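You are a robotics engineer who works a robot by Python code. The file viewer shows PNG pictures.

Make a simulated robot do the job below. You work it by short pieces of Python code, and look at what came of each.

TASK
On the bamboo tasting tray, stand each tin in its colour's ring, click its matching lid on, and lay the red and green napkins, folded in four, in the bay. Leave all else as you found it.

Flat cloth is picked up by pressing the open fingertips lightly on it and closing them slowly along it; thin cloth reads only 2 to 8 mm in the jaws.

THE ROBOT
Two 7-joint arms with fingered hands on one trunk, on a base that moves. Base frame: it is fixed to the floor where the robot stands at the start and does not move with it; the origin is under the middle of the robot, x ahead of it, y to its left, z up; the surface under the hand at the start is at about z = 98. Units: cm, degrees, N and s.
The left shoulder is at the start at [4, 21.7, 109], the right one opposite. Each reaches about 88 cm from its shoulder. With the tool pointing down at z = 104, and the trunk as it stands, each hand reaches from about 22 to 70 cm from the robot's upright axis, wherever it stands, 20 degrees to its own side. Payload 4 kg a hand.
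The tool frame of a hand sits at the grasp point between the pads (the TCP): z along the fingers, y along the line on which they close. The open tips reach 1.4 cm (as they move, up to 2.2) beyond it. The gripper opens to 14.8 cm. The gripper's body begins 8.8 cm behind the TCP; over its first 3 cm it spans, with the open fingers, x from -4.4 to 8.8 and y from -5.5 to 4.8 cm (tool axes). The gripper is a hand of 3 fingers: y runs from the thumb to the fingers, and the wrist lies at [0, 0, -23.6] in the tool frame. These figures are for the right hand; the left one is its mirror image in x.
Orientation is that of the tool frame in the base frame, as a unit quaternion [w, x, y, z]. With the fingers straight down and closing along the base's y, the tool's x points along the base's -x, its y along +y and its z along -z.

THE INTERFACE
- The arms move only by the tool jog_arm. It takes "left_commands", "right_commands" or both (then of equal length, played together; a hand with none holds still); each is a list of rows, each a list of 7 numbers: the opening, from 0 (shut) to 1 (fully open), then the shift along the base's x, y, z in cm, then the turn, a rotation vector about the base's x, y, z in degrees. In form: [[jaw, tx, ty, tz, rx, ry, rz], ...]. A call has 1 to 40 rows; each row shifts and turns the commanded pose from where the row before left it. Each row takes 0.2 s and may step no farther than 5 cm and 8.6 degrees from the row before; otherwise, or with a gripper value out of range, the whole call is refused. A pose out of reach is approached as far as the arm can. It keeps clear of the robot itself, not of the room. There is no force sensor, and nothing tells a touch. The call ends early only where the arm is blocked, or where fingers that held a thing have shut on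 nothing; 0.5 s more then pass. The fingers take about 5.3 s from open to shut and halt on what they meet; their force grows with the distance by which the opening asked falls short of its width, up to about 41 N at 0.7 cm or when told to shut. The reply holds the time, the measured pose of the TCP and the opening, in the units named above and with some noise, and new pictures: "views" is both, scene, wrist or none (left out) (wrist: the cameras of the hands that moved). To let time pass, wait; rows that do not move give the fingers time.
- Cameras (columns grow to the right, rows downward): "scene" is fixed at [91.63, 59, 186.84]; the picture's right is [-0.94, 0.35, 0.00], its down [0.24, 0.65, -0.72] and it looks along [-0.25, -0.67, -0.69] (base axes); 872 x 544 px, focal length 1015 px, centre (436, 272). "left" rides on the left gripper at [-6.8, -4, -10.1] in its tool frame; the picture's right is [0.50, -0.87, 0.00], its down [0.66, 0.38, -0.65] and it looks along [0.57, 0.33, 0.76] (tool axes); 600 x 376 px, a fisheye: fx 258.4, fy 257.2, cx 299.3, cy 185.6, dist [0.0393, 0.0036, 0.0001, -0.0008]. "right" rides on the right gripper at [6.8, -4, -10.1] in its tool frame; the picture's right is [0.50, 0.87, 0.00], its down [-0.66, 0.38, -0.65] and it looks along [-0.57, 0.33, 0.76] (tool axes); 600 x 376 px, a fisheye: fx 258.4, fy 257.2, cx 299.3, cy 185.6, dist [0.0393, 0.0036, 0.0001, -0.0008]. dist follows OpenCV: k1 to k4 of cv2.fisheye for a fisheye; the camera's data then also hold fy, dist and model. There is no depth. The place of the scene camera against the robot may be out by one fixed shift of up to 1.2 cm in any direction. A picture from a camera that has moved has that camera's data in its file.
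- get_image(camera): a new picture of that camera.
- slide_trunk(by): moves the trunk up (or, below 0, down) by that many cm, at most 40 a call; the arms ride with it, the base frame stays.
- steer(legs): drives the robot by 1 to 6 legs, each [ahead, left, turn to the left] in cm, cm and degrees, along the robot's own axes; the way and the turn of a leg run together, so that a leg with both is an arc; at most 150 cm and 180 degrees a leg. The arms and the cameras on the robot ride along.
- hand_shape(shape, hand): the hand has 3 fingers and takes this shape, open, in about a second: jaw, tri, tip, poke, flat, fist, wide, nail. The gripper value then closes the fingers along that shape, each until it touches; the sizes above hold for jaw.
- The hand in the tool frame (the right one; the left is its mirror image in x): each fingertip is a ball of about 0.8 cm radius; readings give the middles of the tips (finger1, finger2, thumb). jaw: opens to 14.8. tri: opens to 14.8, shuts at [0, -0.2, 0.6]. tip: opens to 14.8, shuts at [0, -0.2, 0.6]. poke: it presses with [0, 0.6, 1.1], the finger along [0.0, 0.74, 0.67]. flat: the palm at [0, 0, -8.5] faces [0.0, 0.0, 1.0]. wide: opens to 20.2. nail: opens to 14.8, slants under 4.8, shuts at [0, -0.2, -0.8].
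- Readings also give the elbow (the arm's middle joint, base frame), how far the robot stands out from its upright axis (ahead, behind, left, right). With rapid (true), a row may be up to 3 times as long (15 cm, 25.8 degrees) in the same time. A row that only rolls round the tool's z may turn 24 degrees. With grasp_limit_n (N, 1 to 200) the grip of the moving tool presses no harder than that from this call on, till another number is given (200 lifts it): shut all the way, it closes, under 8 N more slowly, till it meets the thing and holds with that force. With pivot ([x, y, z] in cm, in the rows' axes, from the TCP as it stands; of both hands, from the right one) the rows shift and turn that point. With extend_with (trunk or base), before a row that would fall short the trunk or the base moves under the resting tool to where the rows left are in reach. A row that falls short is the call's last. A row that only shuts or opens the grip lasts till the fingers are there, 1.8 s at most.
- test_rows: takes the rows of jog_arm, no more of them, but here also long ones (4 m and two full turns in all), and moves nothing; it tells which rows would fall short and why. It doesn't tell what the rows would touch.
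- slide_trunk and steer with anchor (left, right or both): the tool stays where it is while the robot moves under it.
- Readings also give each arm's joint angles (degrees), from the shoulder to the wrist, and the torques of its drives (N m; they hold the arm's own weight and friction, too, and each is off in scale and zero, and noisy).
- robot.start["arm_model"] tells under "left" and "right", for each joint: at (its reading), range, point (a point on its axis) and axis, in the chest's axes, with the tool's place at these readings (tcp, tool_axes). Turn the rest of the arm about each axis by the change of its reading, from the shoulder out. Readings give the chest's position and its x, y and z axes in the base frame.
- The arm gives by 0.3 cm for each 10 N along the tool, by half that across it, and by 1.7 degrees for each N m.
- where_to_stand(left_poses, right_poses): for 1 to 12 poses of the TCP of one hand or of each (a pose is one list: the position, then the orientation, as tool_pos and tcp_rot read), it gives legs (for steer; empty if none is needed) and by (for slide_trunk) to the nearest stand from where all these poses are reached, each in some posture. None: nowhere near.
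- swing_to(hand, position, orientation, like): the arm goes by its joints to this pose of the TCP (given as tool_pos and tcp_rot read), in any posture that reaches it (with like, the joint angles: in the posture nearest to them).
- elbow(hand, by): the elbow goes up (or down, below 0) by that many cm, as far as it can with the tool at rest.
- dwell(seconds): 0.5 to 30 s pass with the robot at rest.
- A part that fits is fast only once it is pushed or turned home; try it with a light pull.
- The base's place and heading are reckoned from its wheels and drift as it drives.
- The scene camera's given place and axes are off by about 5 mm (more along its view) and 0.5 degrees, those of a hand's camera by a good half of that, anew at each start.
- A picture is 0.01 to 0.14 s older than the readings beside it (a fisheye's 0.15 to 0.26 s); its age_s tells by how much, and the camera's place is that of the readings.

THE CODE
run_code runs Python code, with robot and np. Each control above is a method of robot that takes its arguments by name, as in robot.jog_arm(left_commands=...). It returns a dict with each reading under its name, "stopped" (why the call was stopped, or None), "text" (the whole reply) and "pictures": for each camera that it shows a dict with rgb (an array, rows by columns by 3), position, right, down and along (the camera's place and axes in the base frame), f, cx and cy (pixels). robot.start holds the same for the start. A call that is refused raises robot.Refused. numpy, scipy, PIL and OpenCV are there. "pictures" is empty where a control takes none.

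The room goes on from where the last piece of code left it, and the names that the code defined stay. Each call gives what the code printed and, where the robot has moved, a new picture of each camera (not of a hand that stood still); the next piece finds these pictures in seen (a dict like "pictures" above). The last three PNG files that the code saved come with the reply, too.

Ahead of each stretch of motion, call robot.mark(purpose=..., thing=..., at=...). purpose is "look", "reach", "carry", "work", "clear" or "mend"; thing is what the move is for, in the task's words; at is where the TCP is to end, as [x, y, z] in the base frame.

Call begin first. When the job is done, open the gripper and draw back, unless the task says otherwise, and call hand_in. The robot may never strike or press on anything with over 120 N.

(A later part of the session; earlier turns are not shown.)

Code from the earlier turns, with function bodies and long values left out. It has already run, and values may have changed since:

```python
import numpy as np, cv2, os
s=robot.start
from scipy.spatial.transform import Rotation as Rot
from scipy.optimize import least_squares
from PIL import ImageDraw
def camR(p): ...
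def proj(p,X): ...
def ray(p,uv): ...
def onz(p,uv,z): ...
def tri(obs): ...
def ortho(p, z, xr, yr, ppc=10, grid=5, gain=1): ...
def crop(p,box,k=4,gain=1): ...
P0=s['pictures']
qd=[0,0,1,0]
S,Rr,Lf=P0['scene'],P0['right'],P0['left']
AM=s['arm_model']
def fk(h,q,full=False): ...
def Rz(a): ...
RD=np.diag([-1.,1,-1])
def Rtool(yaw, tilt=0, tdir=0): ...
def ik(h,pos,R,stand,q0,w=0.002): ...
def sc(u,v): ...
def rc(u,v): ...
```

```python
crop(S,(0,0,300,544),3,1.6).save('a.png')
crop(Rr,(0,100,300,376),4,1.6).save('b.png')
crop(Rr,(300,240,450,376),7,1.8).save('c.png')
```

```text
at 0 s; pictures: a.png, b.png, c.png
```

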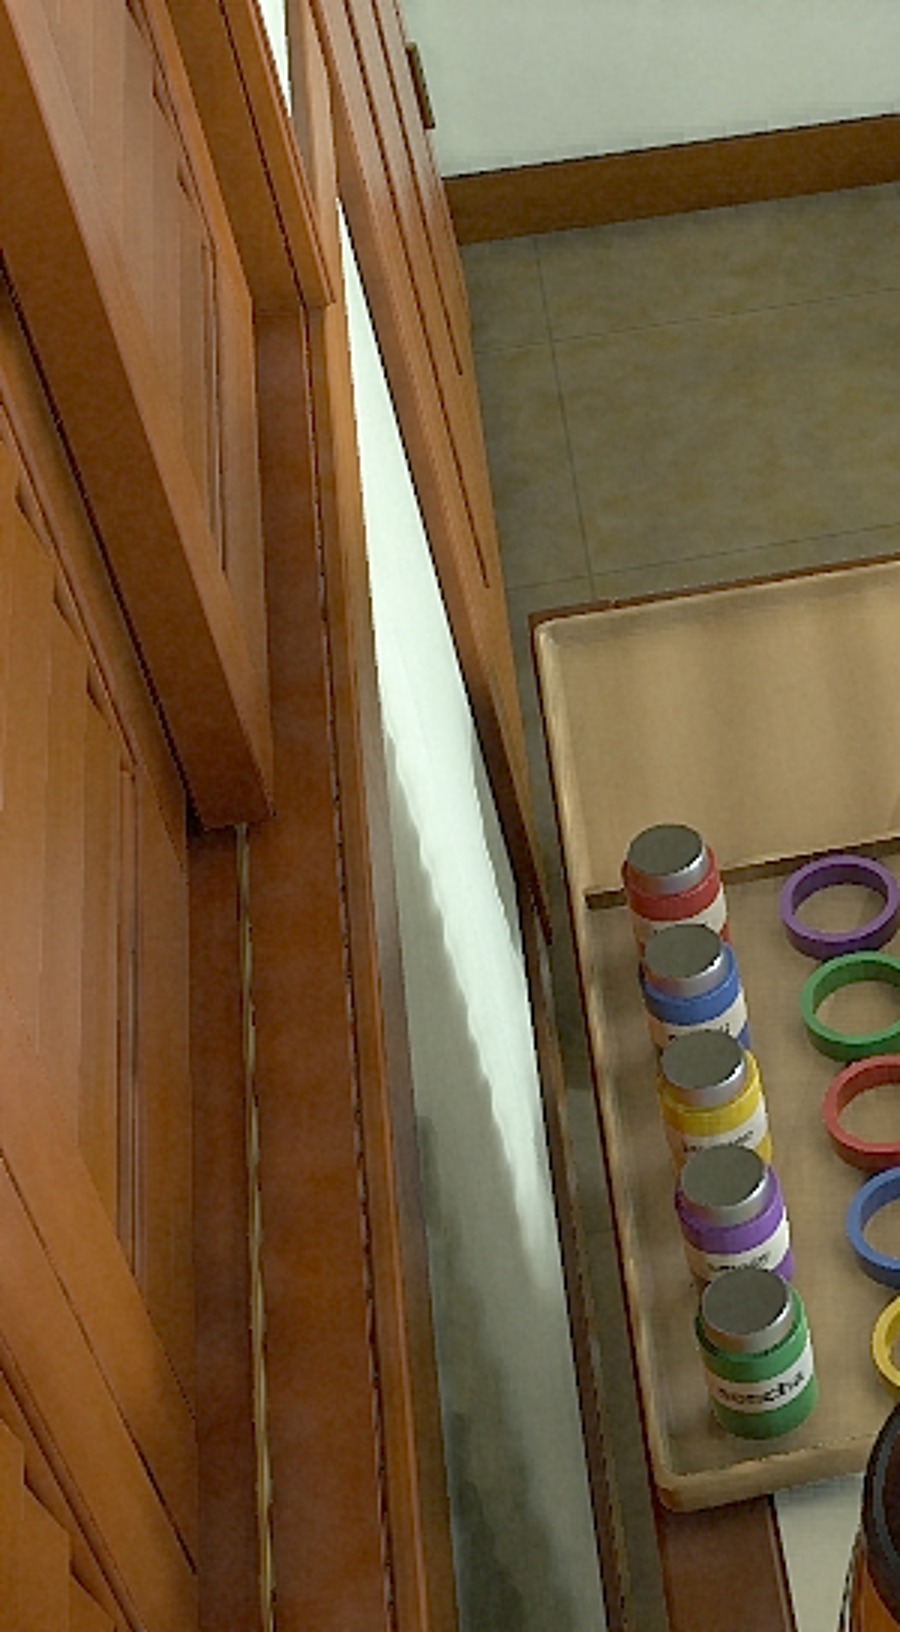

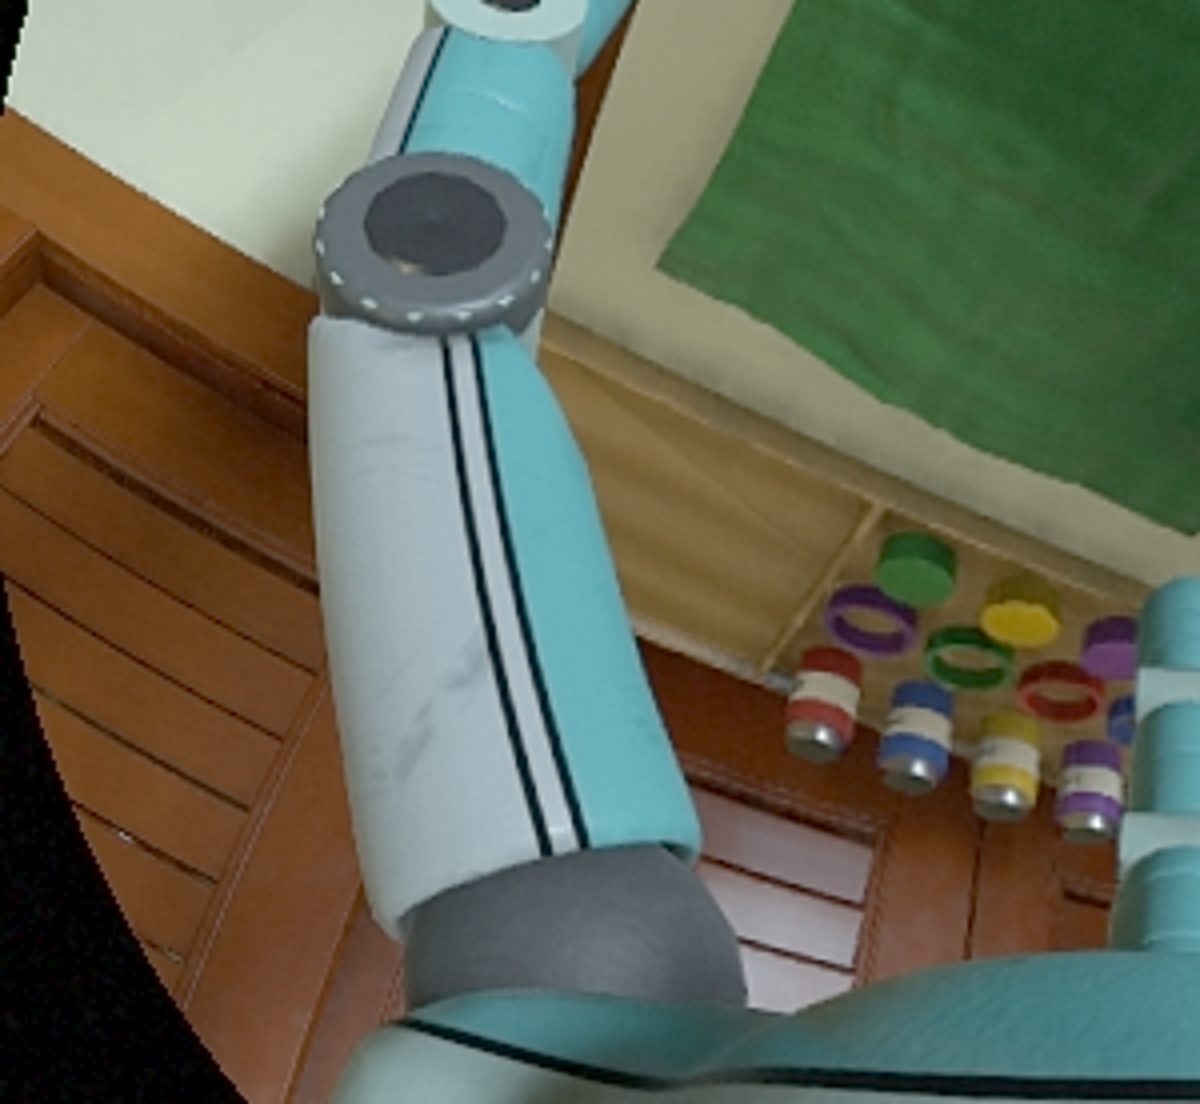

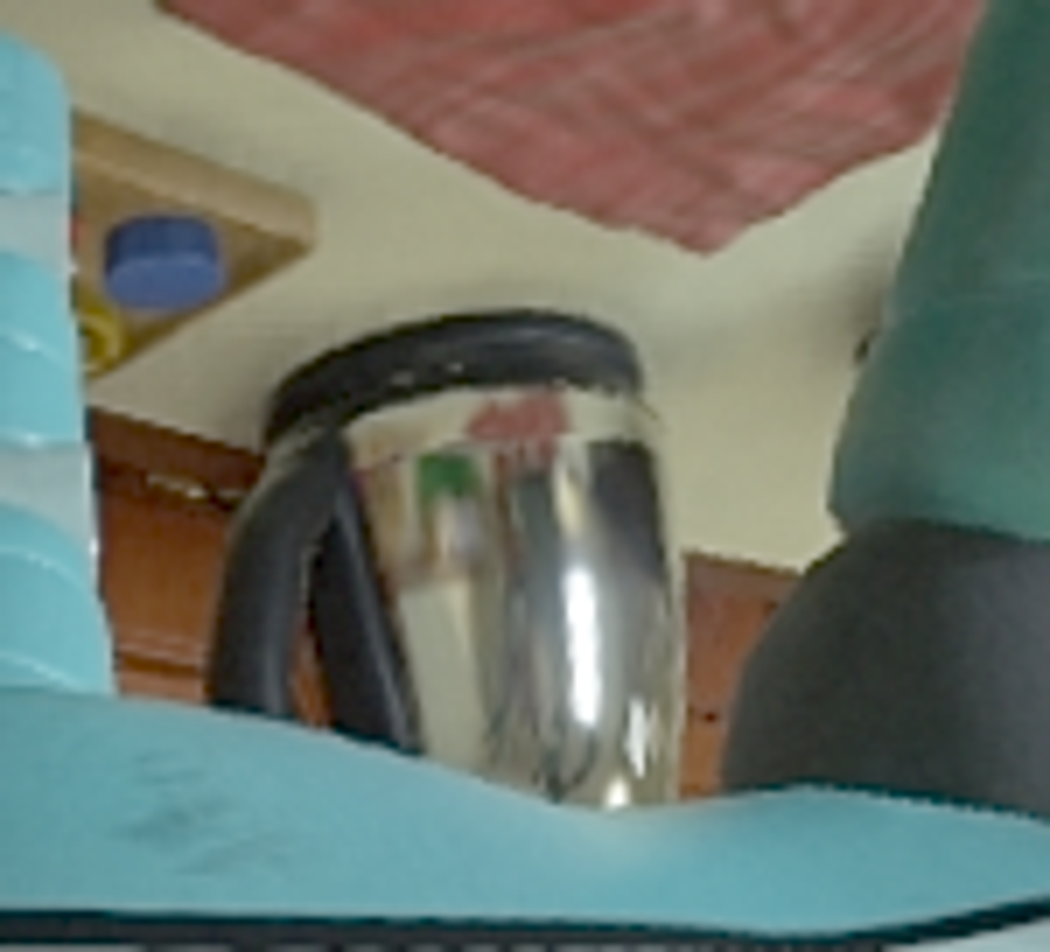

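```python
TH=-5.2
def tab(X): return (Rz(-TH)@np.array(X))
# window frame lower corner: scene (333,305)/3 inner front corner ; right cam (38,235)/4+(0,100)
print('corner',tri([(S,(333/3,305/3)),(Rr,(38/4,100+235/4))]))
for uv in [(347/3,305/3),(380/3,700/3),(455/3,1630/3),(430/3,1630/3)]:
    print('sill edge',[tab(onz(S,uv,z)) for z in (85,90,95,100)])
for uv in [(5/4,100+105/4),(310/4,100+290/4)]:
    print('r sill edge',[tab(onz(Rr,uv,z)) for z in (85,90,95,100)])
for uv in [(545/3,1100/3),(600/3,1600/3)]: print('skirting',tab(onz(S,uv,10)))
print('tin',tab([87.19,-11.78,104]),tab([85.61,-28.14,104]))
print('table far edge',tab(onz(S,(670/3,1630/3),98)),tab(onz(S,(530/3,615/3),98)))
print('table near edge',tab(onz(S,(576,140),98)),tab(onz(S,(827,544),98)))
for z in (112,115,118,121): print(z,'handle',onz(S,(327,386),z),'lid centre',onz(S,(355,497),z))
print('kettle base near edge',onz(Rr,(300+450/7,240+315/7),98))
print('handle outer',[onz(Rr,(300+215/7,240+660/7),z) for z in (106,108,110,112)])
```

```text
corner (array([ 92.96, -91.45,  90.44]), [np.float64(0.04004526619533004), np.float64(0.04004526619531786)])
sill edge [array([100.93, -90.95,  85.  ]), array([100.19, -83.2 ,  90.  ]), array([ 99.45, -75.44,  95.  ]), array([ 98.71, -67.68, 100.  ])]
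sill edge [array([100.84, -55.13,  85.  ]), array([100.11, -49.13,  90.  ]), array([ 99.38, -43.13,  95.  ]), array([ 98.64, -37.13, 100.  ])]
sill edge [array([100.81,  -0.6 ,  85.  ]), array([100.08,   2.73,  90.  ]), array([99.35,  6.05, 95.  ]), array([ 98.62,   9.37, 100.  ])]
sill edge [array([101.72,  -0.84,  85.  ]), array([100.95,   2.49,  90.  ]), array([100.17,   5.82,  95.  ]), array([ 99.39,   9.16, 100.  ])]
r sill edge [array([ 97.55, -91.5 ,  85.  ]), array([ 90.48, -84.44,  90.  ]), array([ 83.41, -77.38,  95.  ]), array([ 76.34, -70.33, 100.  ])]
r sill edge [array([ 97.54, -60.95,  85.  ]), array([ 90.47, -57.49,  90.  ]), array([ 83.4 , -54.02,  95.  ]), array([ 76.34, -50.56, 100.  ])]
skirting [102.05 -95.02  10.  ]
skirting [102.4  -50.18  10.  ]
tin [ 87.9   -3.83 104.  ] [ 87.81 -20.27 104.  ]
table far edge [92.09  9.9  98.  ] [ 92.11 -43.63  98.  ]
table near edge [ 34.72 -43.17  98.  ] [34.63 25.63 98.  ]
112 handle [ 79.7   -2.69 112.  ] lid centre [ 80.86  10.08 112.  ]
115 handle [ 80.18  -0.22 115.  ] lid centre [ 81.29  12.04 115.  ]
118 handle [ 80.66   2.26 118.  ] lid centre [ 81.72  14.   118.  ]
121 handle [ 81.13   4.73 121.  ] lid centre [ 82.15  15.96 121.  ]
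kettle base near edge [77.29  8.67 98.  ]
handle outer [array([ 94.05,   9.59, 106.  ]), array([ 88.5 ,   5.45, 108.  ]), array([ 82.95,   1.31, 110.  ]), array([ 77.41,  -2.82, 112.  ])]
at 0 s; pictures: none, as the robot has not moved
```

```python
q0=np.array(s['right_joint angles'])
ey=Rz(TH)@np.array([0,1,0]); ex=Rz(TH)@np.array([1,0,0])
pts=[(85.6,-28.1,102.3),(87.7,-6.2,102.3),(87.7,-6.2,110),(81.4,-5.7,102.3),(73.5,-27.1,99.8),(75.5,-5.2,99.8)]
for stand in [(8,-8,40,124),(8,-8,50,124),(8,-8,60,124),(8,-8,50,119),(8,-8,50,129)]:
  for yaw in (-35,25):
    print(stand,yaw)
    for p in pts:
        q,e=ik('right',p,Rtool(yaw),stand,q0)
        el=fk('right',q,True)[2][3]
        print('   ',p,q.round(0),round(e,2),'elbow z',round(el[2]+stand[3]))
```

```text
(8, -8, 40, 124) -35
    (85.6, -28.1, 102.3) [-64. 118.  39.  50. -91.  93. 116.] 0.0 elbow z 130
    (87.7, -6.2, 102.3) [-64. 145.  16.  51. -52.  72. 134.] 2.73 elbow z 135
    (87.7, -6.2, 110) [-64. 145.  27.  39. -68.  93. 125.] 1.77 elbow z 135
    (81.4, -5.7, 102.3) [-64. 140.  30.  61. -72.  80. 144.] 0.0 elbow z 135
    (73.5, -27.1, 99.8) [ -55.   96.   50.   94. -118.  101.  142.] 0.0 elbow z 126
    (75.5, -5.2, 99.8) [-64. 132.  41.  81. -88.  78. 163.] 0.0 elbow z 134
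(8, -8, 40, 124) 25
    (85.6, -28.1, 102.3) [-64. 118.  39.  50. -91.  93.  56.] 0.0 elbow z 130
    (87.7, -6.2, 102.3) [-64. 145.  15.  51. -52.  72.  74.] 2.73 elbow z 135
    (87.7, -6.2, 110) [-64. 145.  27.  39. -68.  93.  65.] 1.77 elbow z 135
    (81.4, -5.7, 102.3) [-64. 140.  30.  61. -72.  80.  84.] 0.0 elbow z 135
    (73.5, -27.1, 99.8) [ -53.   96.   47.   94. -118.  101.   82.] 0.0 elbow z 126
    (75.5, -5.2, 99.8) [-64. 132.  41.  81. -88.  78. 103.] 0.0 elbow z 134
(8, -8, 50, 124) -35
    (85.6, -28.1, 102.3) [ -54.   97.   49.   58. -117.  106.  115.] 0.0 elbow z 127
    (87.7, -6.2, 102.3) [-64. 135.  12.  45. -55.  83. 126.] 0.02 elbow z 133
    (87.7, -6.2, 110) [-64. 129.  45.  40. -95. 107. 123.] 0.0 elbow z 133
    (81.4, -5.7, 102.3) [ -64.  117.   50.   72. -102.   94.  149.] 0.0 elbow z 131
    (73.5, -27.1, 99.8) [  9. 114. -42.  98. -85.  67. 147.] 0.0 elbow z 137
    (75.5, -5.2, 99.8) [ -64.  111.   52.   90. -108.   92.  164.] 0.0 elbow z 129
(8, -8, 50, 124) 25
    (85.6, -28.1, 102.3) [ -52.   98.   46.   58. -116.  105.   55.] 0.0 elbow z 127
    (87.7, -6.2, 102.3) [-64. 135.  12.  45. -56.  83.  66.] 0.03 elbow z 133
    (87.7, -6.2, 110) [-64. 129.  45.  40. -95. 107.  63.] 0.0 elbow z 133
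    (81.4, -5.7, 102.3) [ -64.  117.   50.   72. -102.   94.   89.] 0.0 elbow z 131
    (73.5, -27.1, 99.8) [  9. 114. -42.  98. -86.  68.  87.] 0.0 elbow z 137
    (75.5, -5.2, 99.8) [ -64.  111.   52.   90. -108.   92.  104.] 0.0 elbow z 129
(8, -8, 60, 124) -35
    (85.6, -28.1, 102.3) [  9. 109. -48.  62. -76.  81. 117.] 0.01 elbow z 134
    (87.7, -6.2, 102.3) [ -64.  107.   52.   56. -108.  101.  134.] 0.0 elbow z 128
    (87.7, -6.2, 110) [ -55.  109.   53.   52. -118.  116.  125.] 0.0 elbow z 131
    (81.4, -5.7, 102.3) [ -55.   98.   52.   79. -118.  106.  147.] 0.0 elbow z 127
    (73.5, -27.1, 99.8) [ -60.   62.   77.  100. -152.  135.  116.] 0.0 elbow z 116
    (75.5, -5.2, 99.8) [ -52.   92.   48.   96. -122.  105.  160.] 0.0 elbow z 125
(8, -8, 60, 124) 25
    (85.6, -28.1, 102.3) [ 11. 109. -48.  62. -78.  82.  57.] 0.0 elbow z 134
    (87.7, -6.2, 102.3) [ -64.  107.   51.   56. -107.  101.   74.] 0.0 elbow z 128
    (87.7, -6.2, 110) [ -53.  110.   48.   52. -115.  114.   66.] 0.0 elbow z 131
    (81.4, -5.7, 102.3) [ -53.   98.   48.   79. -117.  105.   88.] 0.0 elbow z 127
    (73.5, -27.1, 99.8) [ 25. 122. -70. 100. -76.  58.  82.] 0.0 elbow z 140
    (75.5, -5.2, 99.8) [ -50.   93.   47.   96. -122.  105.  100.] 0.0 elbow z 125
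(8, -8, 50, 119) -35
    (85.6, -28.1, 102.3) [ -47.   99.   49.   57. -125.  117.  109.] 0.0 elbow z 123
    (87.7, -6.2, 102.3) [-64. 129.  37.  42. -86.  99. 126.] 0.0 elbow z 128
    (87.7, -6.2, 110) [ -64.  131.   56.   32. -110.  120.  113.] 0.0 elbow z 129
    (81.4, -5.7, 102.3) [ -64.  116.   61.   70. -112.  108.  144.] 0.0 elbow z 126
    (73.5, -27.1, 99.8) [ 16. 116. -40.  98. -89.  79. 143.] 0.0 elbow z 133
    (75.5, -5.2, 99.8) [ -63.  110.   61.   89. -114.  105.  159.] 0.0 elbow z 125
(8, -8, 50, 119) 25
    (85.6, -28.1, 102.3) [ -43.   99.   44.   56. -123.  116.   50.] 0.0 elbow z 124
    (87.7, -6.2, 102.3) [-64. 129.  37.  42. -86.  99.  66.] 0.01 elbow z 128
    (87.7, -6.2, 110) [ -63.  131.   53.   32. -108.  119.   53.] 0.01 elbow z 129
    (81.4, -5.7, 102.3) [ -62.  116.   56.   70. -109.  105.   84.] 0.0 elbow z 127
    (73.5, -27.1, 99.8) [ 16. 116. -40.  98. -89.  79.  83.] 0.0 elbow z 133
    (75.5, -5.2, 99.8) [ -60.  111.   56.   89. -111.  102.   99.] 0.0 elbow z 125
(8, -8, 50, 129) -35
    (85.6, -28.1, 102.3) [ -63.   98.   48.   58. -107.   94.  120.] 0.0 elbow z 131
    (87.7, -6.2, 102.3) [-64. 137.   0.  53. -39.  66. 129.] 1.13 elbow z 138
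    (87.7, -6.2, 110) [-64. 131.  29.  44. -76.  92. 127.] 0.01 elbow z 138
    (81.4, -5.7, 102.3) [-64. 120.  37.  72. -89.  79. 153.] 0.0 elbow z 136
    (73.5, -27.1, 99.8) [ -0. 111. -41.  97. -84.  58. 151.] 0.01 elbow z 141
    (75.5, -5.2, 99.8) [-64. 115.  40.  89. -99.  77. 169.] 0.0 elbow z 135
(8, -8, 50, 129) 25
    (85.6, -28.1, 102.3) [ -62.   98.   46.   58. -106.   94.   60.] 0.0 elbow z 131
    (87.7, -6.2, 102.3) [-64. 137.   0.  53. -39.  66.  69.] 1.14 elbow z 138
    (87.7, -6.2, 110) [-64. 131.  29.  44. -76.  92.  67.] 0.01 elbow z 138
    (81.4, -5.7, 102.3) [-64. 120.  37.  72. -89.  79.  93.] 0.0 elbow z 136
    (73.5, -27.1, 99.8) [  1. 111. -41.  97. -85.  59.  91.] 0.0 elbow z 140
    (75.5, -5.2, 99.8) [-64. 115.  40.  89. -99.  77. 109.] 0.0 elbow z 135
at 0 s; pictures: none, as the robot has not moved
```

```python
def arc(dx,dy,th):
    t=np.radians(th); k=1 if abs(t)<1e-6 else (t/2)/np.sin(t/2)
    v=Rz(-th/2)@np.array([dx,dy,0])*k
    return [float(v[0]),float(v[1]),float(th)]
def brief(r):
    for k in ('stopped','time','right_tool_pos','right_tcp_rot','right_width','right_joint angles','left_tool_pos','left_tcp_rot','left_width','left_joint angles','robot x, y, heading','chest position'):
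        if k in r: print(k,r[k],end='; ')
    print()
robot.mark(purpose='reach',thing='red tin',at=[56,16,130])
r=robot.slide_trunk(by=13); brief(r)
V={}
V['r1']=robot.get_image(camera='right')['pictures']['right']
V['s1']=robot.get_image(camera='scene')['pictures']['scene']
leg=arc(8.4,-4,60);print(leg)
r=robot.steer(legs=[leg]); print(r['text'])
```

```text
stopped None; time 2.2; right_tool_pos [41.34, -30.81, 130.15]; right_tcp_rot [-0.001, 0.0, 1.0, 0.002]; right_width 14.8; right_joint angles [-32.3, 133.8, 63.3, 91.3, -102.8, 135.9, 80.5]; left_tool_pos [45.19, 3.14, 133.74]; left_tcp_rot [-0.002, 0.0, 1.0, 0.001]; left_width 14.8; left_joint angles [136.9, 9.5, -101.0, 67.2, -95.5, 133.6, -80.1]; robot x, y, heading [-0.15, -0.09, -0.1]; chest position [0.52, -0.16, 121.78]; 
[5.523562227390522, -8.025828443494147, 60.0]
time: 5.7
left_tool_pos: [30.92, 35.18, 133.79]
left_tcp_rot: [-0.002, -0.473, 0.881, 0.0]
left_width: 14.8
left_shape: jaw
left_fingertips: [[-7.14, 4.13, 0.67], [7.12, 4.07, 0.62], [0.03, -8.17, 0.63]]
left_joint angles: [137.0, 9.3, -101.2, 66.9, -95.6, 133.8, -80.4]
left_joint torques: [15.63, 4.03, 3.32, -3.84, -0.13, -0.08, 0.05]
left_elbow: [4.2, 33.8, 148.2]
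right_tool_pos: [57.12, 13.22, 130.24]
right_tcp_rot: [-0.002, -0.473, 0.881, 0.001]
right_width: 14.8
right_shape: jaw
right_fingertips: [[7.08, 4.08, 0.63], [-7.03, 4.15, 0.6], [0.01, -8.2, 0.56]]
right_joint angles: [-32.2, 133.9, 63.1, 91.0, -102.9, 136.0, 80.2]
right_joint torques: [10.95, 8.88, 4.89, -3.37, 0.16, 0.11, -0.06]
right_elbow: [57.9, -13.3, 144.2]
trunk travel left (down, up): [-38.9, 11.7]
robot x, y, heading: [8.49, -4.14, 56.7]
stands out: [55.0, 28.0, 32.0, 54.0]
chest position: [8.99, -3.93, 121.77]
chest axes: [[0.5519, 0.8339, -0.0042], [-0.8339, 0.5519, 0.0014], [0.0035, 0.0027, 1.0]]
at 6 s; pictures: scene, right, left
```

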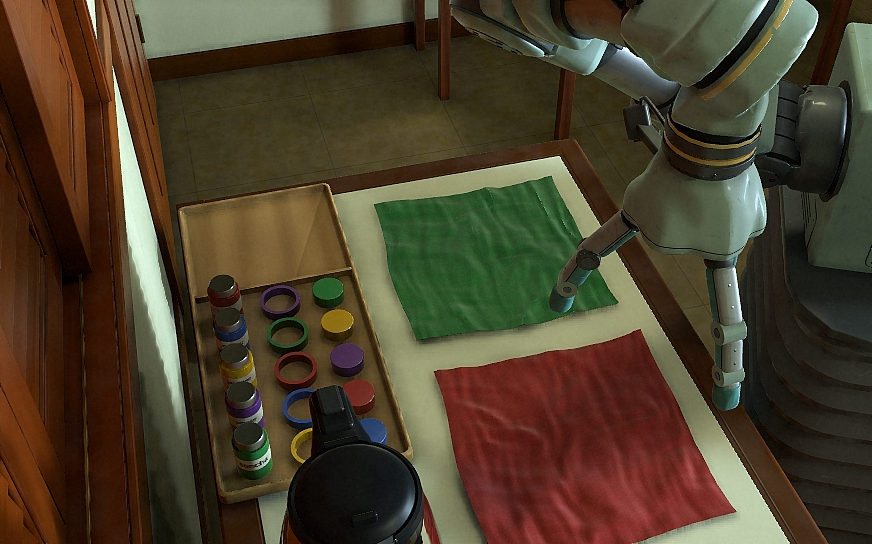

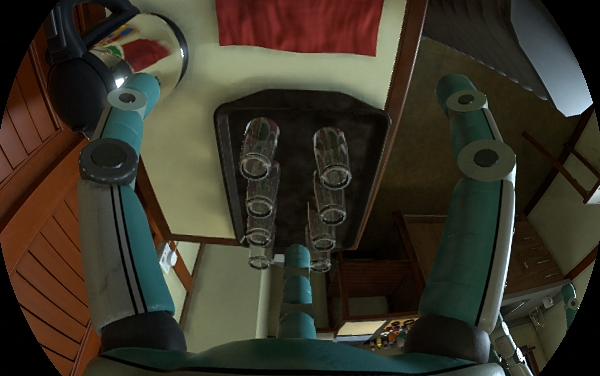

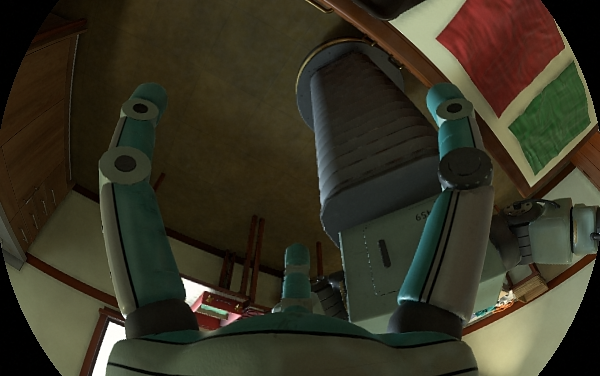

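```python
def q2R(q): return Rot.from_quat([q[1],q[2],q[3],q[0]]).as_matrix()
def R2q(R):
    q=Rot.from_matrix(R).as_quat(); return [q[3],q[0],q[1],q[2]]
CMD={}
def sync(r,hands=('left','right')):
    for h in hands:
        CMD[h]=[np.array(r[h+'_tool_pos'],float),q2R(r[h+'_tcp_rot']),CMD[h][2] if h in CMD else 1.0]
sync(r); LAST=r
def path(h,wps,v=18.,w=35.,n=None,rnd=2.0,ease=True):
    """wps: list of (pos,R or None,jaw or None). Returns list of (pos,R,jaw) at 0.2 s steps"""
    p,R,j=CMD[h]; K=[(p,R,j)]
    for a in wps:
        a=list(a)+[None]*(3-len(a))
        p=p if a[0] is None else np.array(a[0],float); R=R if a[1] is None else a[1]; j=j if a[2] is None else a[2]
        K.append((p,R,j))
    R0=K[0][1]
    X=np.array([np.r_[k[0],Rot.from_matrix(k[1]@R0.T).as_rotvec(degrees=True),k[2]] for k in K])
    def ln(d): return np.maximum(np.maximum(np.linalg.norm(d[...,:3],axis=-1)/v,np.linalg.norm(d[...,3:6],axis=-1)/w),1e-6)
    D=[X[0]]
    for i in range(1,len(X)-1):
        a=X[i-1]-X[i];b=X[i+1]-X[i]
        fa=min(0.5,rnd/max(np.linalg.norm(a[:3]),1e-6));fb=min(0.5,rnd/max(np.linalg.norm(b[:3]),1e-6))
        for t in np.linspace(0,1,12): D.append(X[i]+(1-t)**2*fa*a+t**2*fb*b)
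    D.append(X[-1]);D=np.array(D)
    T=np.r_[0,np.cumsum(ln(np.diff(D,axis=0)))]
    if n is None: n=max(2,int(np.ceil(T[-1]/0.2*1.3)))
    u=np.arange(1,n+1)/n
    if ease:
        a=0.23; vm=1/(1-a)
        u=np.where(u<a,vm*u**2/(2*a),np.where(u>1-a,1-vm*(1-u)**2/(2*a),vm*(u-a/2)))
    Y=np.array([np.interp(u*T[-1],T,D[:,k]) for k in range(7)]).T
    return [(y[:3],Rot.from_rotvec(y[3:6],degrees=True).as_matrix()@R0,float(np.clip(y[6],0,1))) for y in Y]
def torows(h,tr):
    p,R,j=CMD[h]; rows=[]
    for a,b,c in tr:
        rows.append([float(c)]+[float(x) for x in np.r_[a-p,Rot.from_matrix(b@R.T).as_rotvec(degrees=True)]]); p,R=a,b
    return rows
def play(trs,views=None,quiet=False,**kw):
    global LAST
    args={h+'_commands':torows(h,t) for h,t in trs.items()}
    if views: args['views']=views
    r=robot.jog_arm(**args,**kw); LAST=r
    for h,t in trs.items():
        CMD[h]=[np.array(t[-1][0]),t[-1][1],t[-1][2]]
        e=np.array(r[h+'_tool_pos'])-CMD[h][0]; er=Rot.from_matrix(q2R(r[h+'_tcp_rot'])@CMD[h][1].T).as_rotvec(degrees=True)
        if not quiet: print('t',r['time'],h,'pos',r[h+'_tool_pos'],'err',e,'rot',er,'w',r[h+'_width'],'q',np.round(r[h+'_joint angles']).astype(int),'tq',r[h+'_joint torques'])
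    if r['stopped']: print('STOPPED',r['stopped']); print(r['text']); raise RuntimeError('stopped')
    return r
def go(h,wps,v=18.,w=33.,n=None,rnd=2.0,ease=True,**kw): return play({h:path(h,wps,v,w,n,rnd,ease)},**kw)
def test(h,wps):
    r=robot.test_rows(**{h+'_commands':torows(h,[(np.array(a[0],float),a[1],1.0) for a in wps])}); print(r['text'])
def snap(name,cam='right'):
    r=robot.get_image(camera=cam); p=r['pictures'][cam]; V[name]=p
    if cam!='scene':
        if cam+'_tool_pos' in r: p['tp']=np.array(r[cam+'_tool_pos']); p['tR']=q2R(r[cam+'_tcp_rot']); p['w']=r[cam+'_width']
        else: p['tp']=np.array(LAST[cam+'_tool_pos']); p['tR']=q2R(LAST[cam+'_tcp_rot']); p['w']=LAST[cam+'_width']
    return p
snap('r2');snap('s2','scene');snap('l2','left')
print(robot.get_image(camera='right').keys())
R25=Rtool(25)
test('right',[((72,-20,118),Rtool(32)),((85.6,-28.1,109),R25),((85.6,-28.1,102.5),R25),((85.6,-28.1,109.5),R25),((80.4,-16.6,109),R25),((80.4,-16.6,102.5),R25),((87.7,-6.2,110),R25),((87.7,-6.2,102.5),R25),((73.5,-27.1,100),R25),((75.5,-5.2,100),R25)])
```

```text
dict_keys(['stopped', 'text', 'taken', 'pictures'])
every row is in reach
right fingertips at the last pose, as now bent (base frame): [[67.1, -4.6, 99.5], [80.0, 1.4, 99.6], [78.8, -12.7, 99.6]]
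at 6 s; pictures: scene
```

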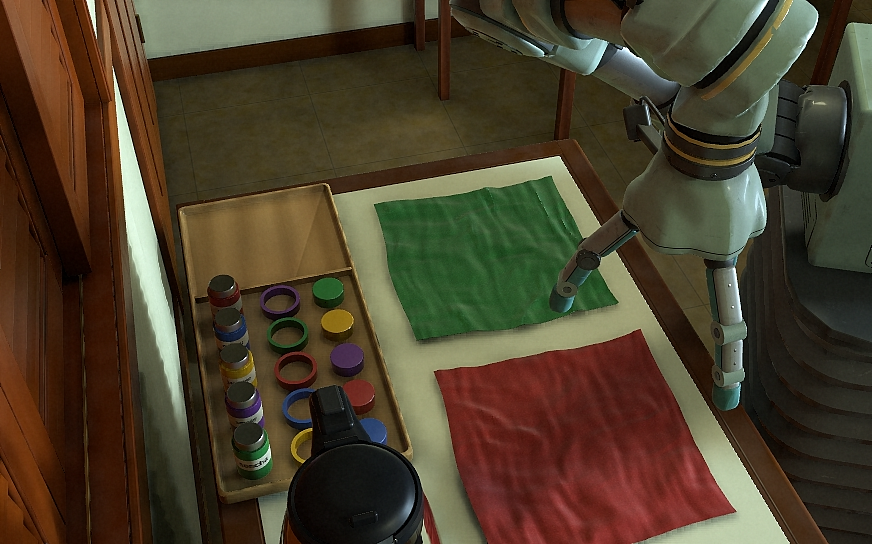

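```python
robot.mark(purpose='reach',thing='red tin',at=[85.6,-28.1,102.6])
go('right',[((74.5,-14,118),Rtool(38),0.7)],v=20)
snap('r3');snap('s3','scene')
crop(V['r3'],(0,0,600,376),2,1.3).save('a.png')
```

```text
t 9.4 right pos [74.27, -14.07, 118.19] err [-0.23 -0.07  0.19] rot [ 0.07 -0.22  0.03] w 10.18 q [  29  107  -10   92 -126  139   55] tq [4.22, 17.38, 5.58, -1.68, 0.22, 0.12, -0.12]
at 9 s; pictures: scene, right, a.png
```

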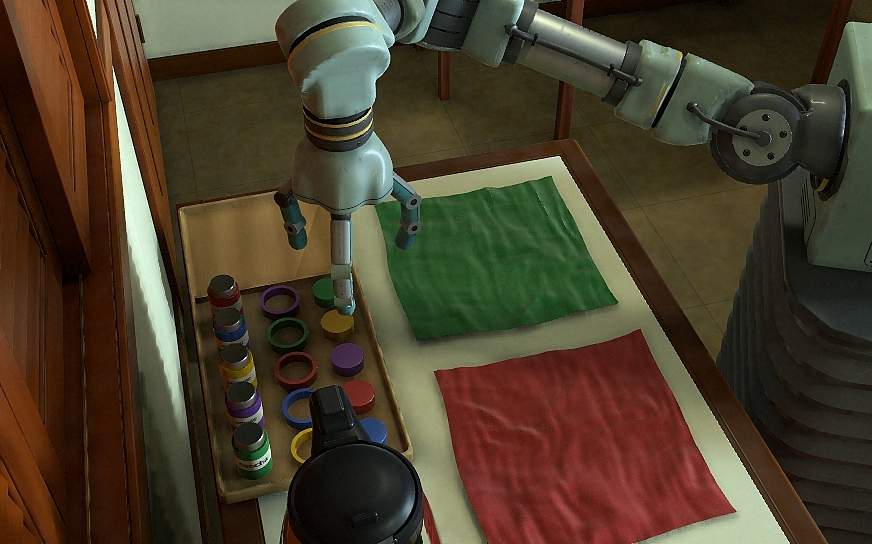

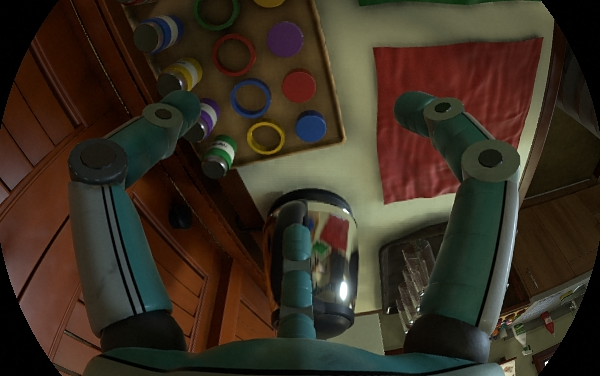

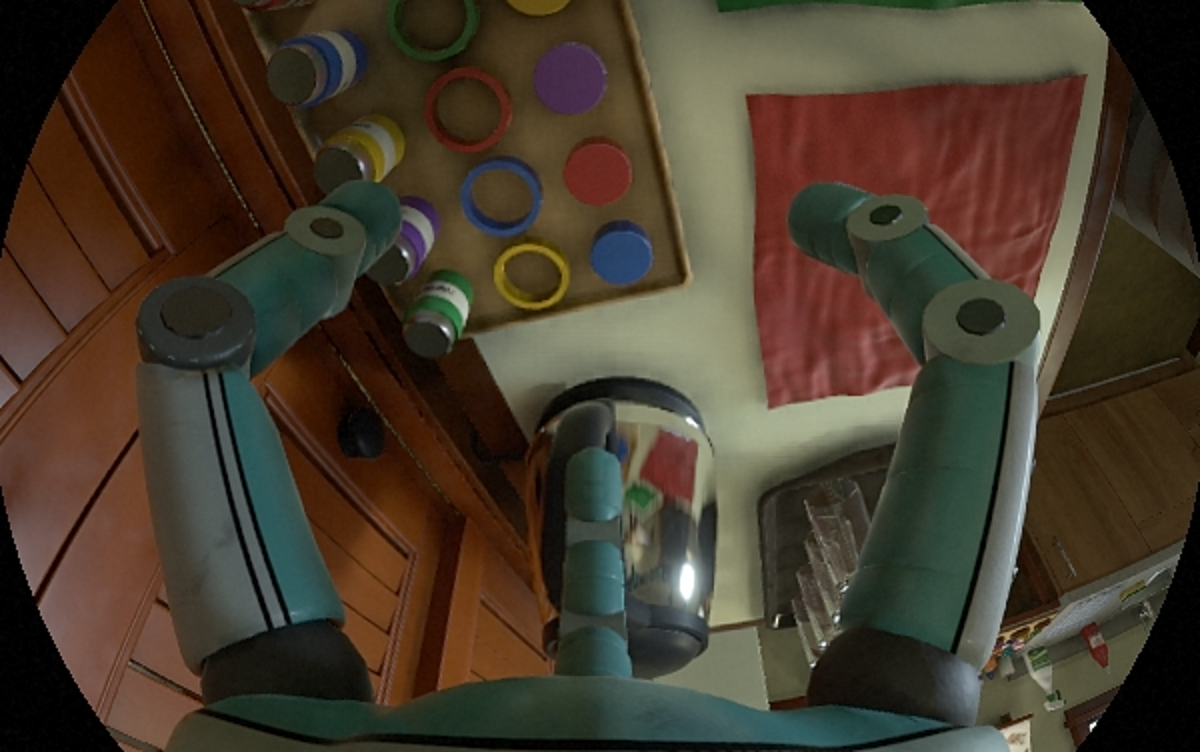

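```python
print(LAST['right_fingertips'])
go('right',[((81.5,-23,113.5),Rtool(29),0.5)],v=12)
snap('r4');snap('s4','scene')
print(LAST['right_fingertips'])
crop(V['r4'],(0,0,600,376),2,1.3).save('a.png')
crop(V['s4'],(160,40,400,320),4,1.4).save('b.png')
```

```text
[[5.17, 3.06, 0.53], [-5.16, 2.83, 0.59], [0.04, -5.97, 0.5]]
t 11.4 right pos [81.27, -23.09, 113.7] err [-0.23 -0.09  0.2 ] rot [0.22 0.06 0.07] w 7.28 q [  38  106  -29   74 -128  130   46] tq [3.3, 16.56, 5.61, -0.95, 0.07, -0.03, -0.04]
[[3.75, 2.26, 0.5], [-3.78, 2.21, 0.57], [-0.02, -4.5, 0.55]]
at 11 s; pictures: scene, right, a.png, b.png
```

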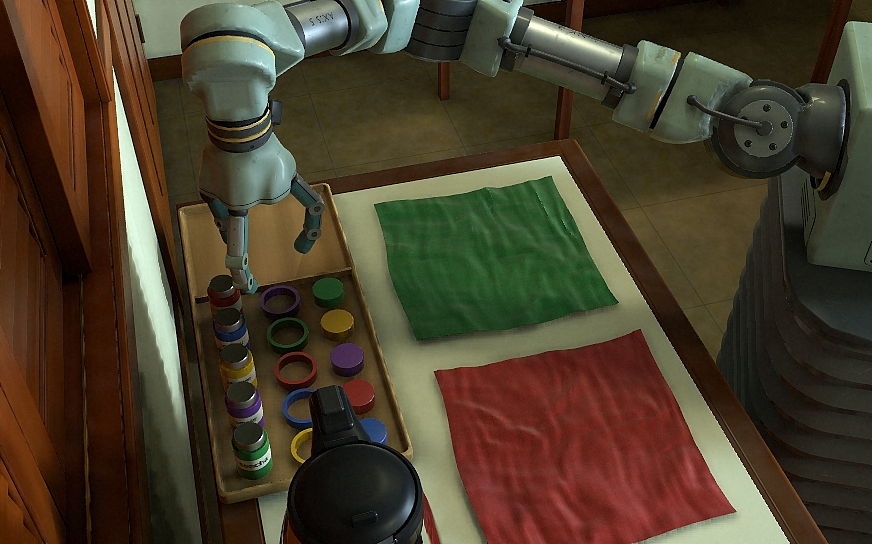

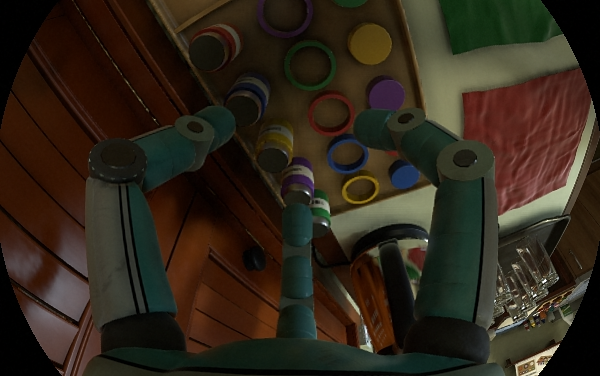

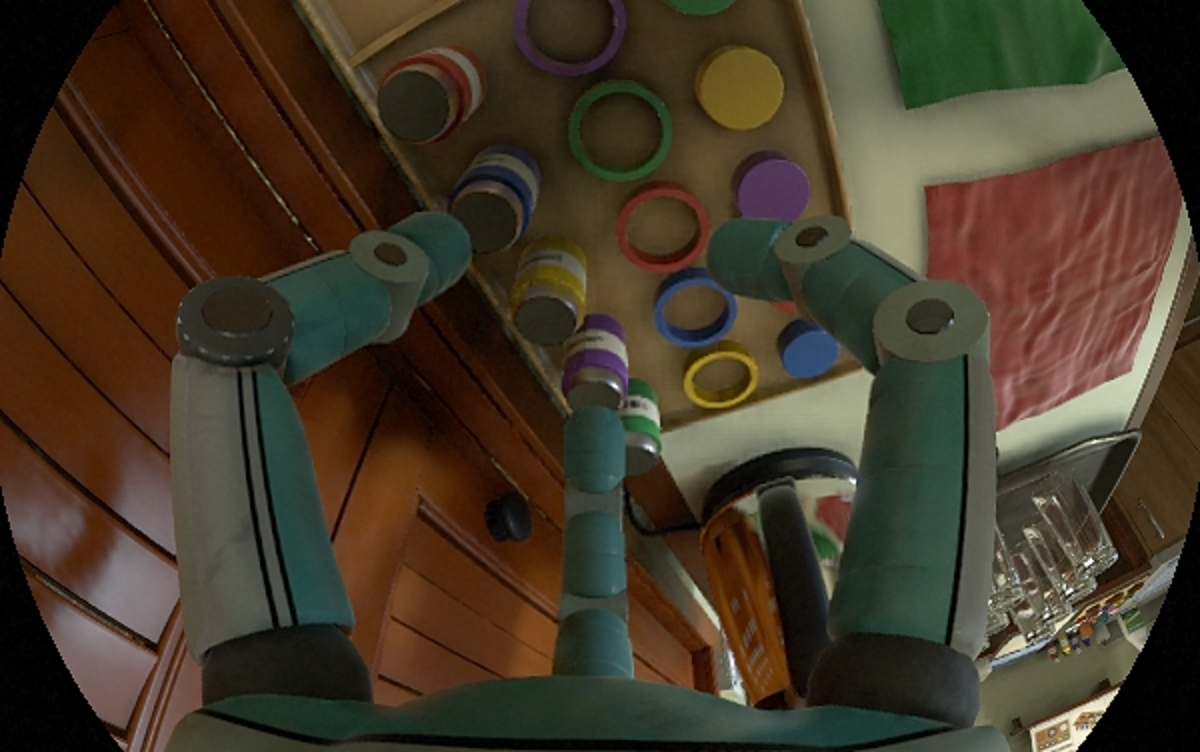

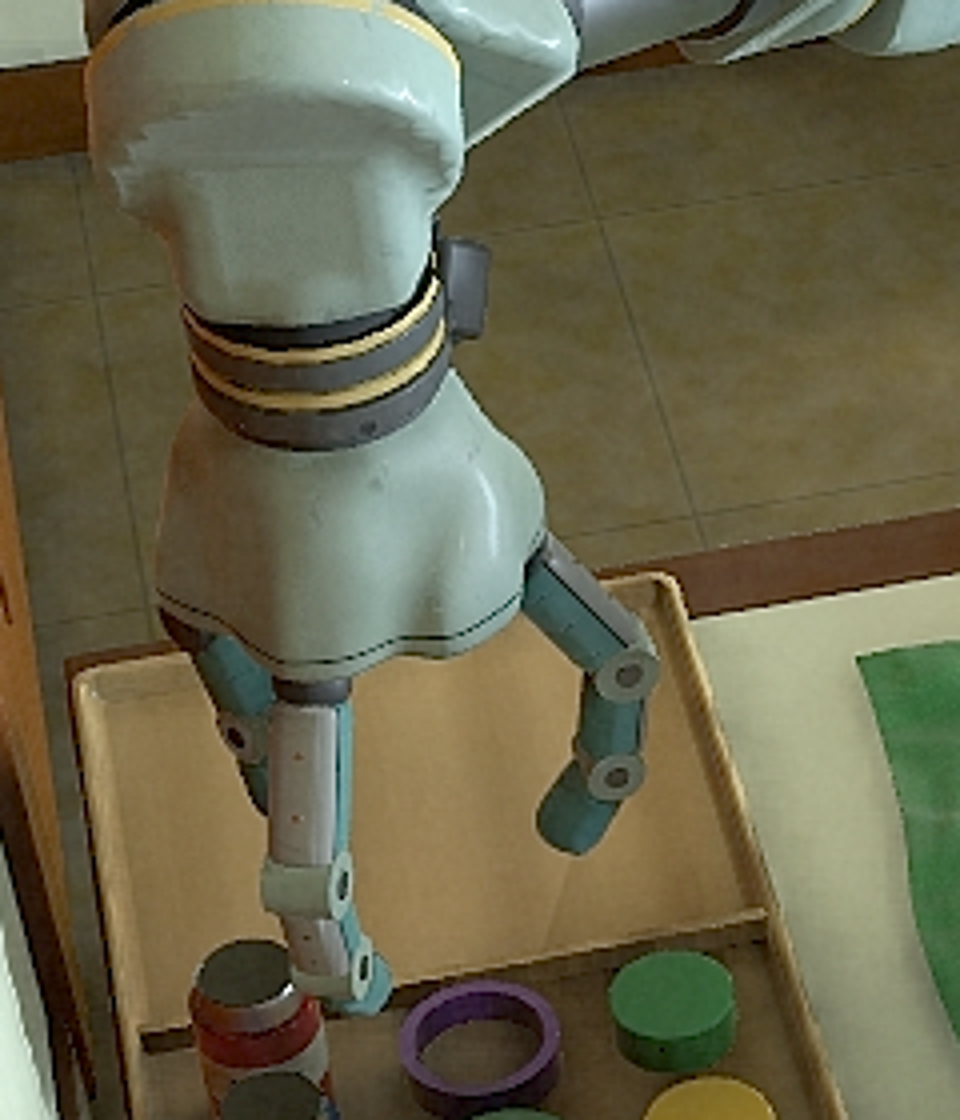

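```python
from scipy.ndimage import map_coordinates, gaussian_filter
CAMT={'right':np.array([6.8,-4,-10.1]),'left':np.array([-6.8,-4,-10.1])}
def snap(name,cam='right',n=5):
    ps=[robot.get_image(camera=cam)['pictures'][cam] for _ in range(n)]
    p=dict(ps[-1]); p['rgb']=np.clip(np.mean([a['rgb'].astype(float) for a in ps],0)+0.5,0,255).astype(np.uint8)
    for k in ('position','right','down','along'): p[k]=np.mean([a[k] for a in ps],0)
    p['cam']=cam; p['sd']=np.std([a['position'] for a in ps],0)
    if cam!='scene': p['tp']=np.array(LAST[cam+'_tool_pos']); p['tR']=q2R(LAST[cam+'_tcp_rot']); p['w']=LAST[cam+'_width']; p['tips']=LAST[cam+'_fingertips']
    V[name]=p; return p
snap('r4');snap('s4','scene'); print(V['r4']['sd'],V['r4']['position'])
for k in V: V[k].setdefault('cam',{'r':'right','s':'scene','l':'left'}[k[0]])
CAL={'right':np.zeros(6),'left':np.zeros(6),'scene':np.zeros(6)}
def cal(p,c=None):
    if c is None: c=CAL[p['cam']]
    R=camR(p); u,_,vt=np.linalg.svd(R); R=u@vt
    q=dict(p); q['position']=p['position']+R.T@c[:3]
    R2=Rot.from_rotvec(c[3:6],degrees=True).as_matrix().T@R
    q['right'],q['down'],q['along']=R2; return q
def rays(p,uv):
    uv=np.asarray(uv,float).reshape(-1,2)
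    if p.get('model')=='fisheye':
        x=(uv[:,0]-p['cx'])/p['f']; y=(uv[:,1]-p['cy'])/p['fy']; td=np.hypot(x,y)+1e-12; th=td.copy();k=p['dist']
        for _ in range(12): th=td/(1+k[0]*th**2+k[1]*th**4+k[2]*th**6+k[3]*th**8)
        d=np.stack([x/td*np.sin(th),y/td*np.sin(th),np.cos(th)],1)
    else: d=np.stack([(uv[:,0]-p['cx'])/p['f'],(uv[:,1]-p['cy'])/p['f'],np.ones(len(uv))],1)
    d=d@camR(p); return d/np.linalg.norm(d,axis=1)[:,None]
def onzs(p,uv,z):
    d=rays(p,uv); return p['position']+d*((z-p['position'][2])/d[:,2])[:,None]
COL=['r','b','y','p','g']
OBJ={}
for i,c in enumerate('rbypg'): OBJ['t'+c]=np.array([85.63,-28.1])+5.48*i*ey[:2]
for i,c in enumerate('pgrby'): OBJ['o'+c]=np.array([79.36,-27.55])+5.48*i*ey[:2]
for i,c in enumerate('gyprb'): OBJ['l'+c]=np.array([73.52,-27.1])+5.48*i*ey[:2]
DIM={'t':[104.2,1.5],'o':[99.9,2.5,2.0],'l':[100.2,1.85]}
def circ(c,z,r,n=72):
    a=np.linspace(0,2*np.pi,n,endpoint=False); return np.stack([c[0]+r*np.cos(a),c[1]+r*np.sin(a),np.full(n,z)],1)
def overlay(p,box,k=4,gain=1.4,curves=None,pts=None):
    I=crop(p,box,k,gain);D=ImageDraw.Draw(I)
    if curves is None: curves=[circ(c,DIM[n[0]][0],r) for n,c in OBJ.items() for r in DIM[n[0]][1:]]
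    q=cal(p)
    for c in curves:
        for u,v in (proj(q,c)-box[:2]+0.5)*k: D.ellipse([u-.8,v-.8,u+.8,v+.8],fill=(0,255,255))
    if pts is not None:
        for u,v in (np.array(pts)-box[:2]+0.5)*k: D.ellipse([u-1,v-1,u+1,v+1],fill=(255,0,255))
    return I
overlay(V['r4'],(170,0,450,240),5).save('a.png')
overlay(V['r3'],(110,0,370,200),5).save('b.png')
overlay(V['s2'],(190,260,410,490),5).save('c.png')
```

```text
[0. 0. 0.] [ 77.24 -29.96 123.77]
at 11 s; pictures: a.png, b.png, c.png
```

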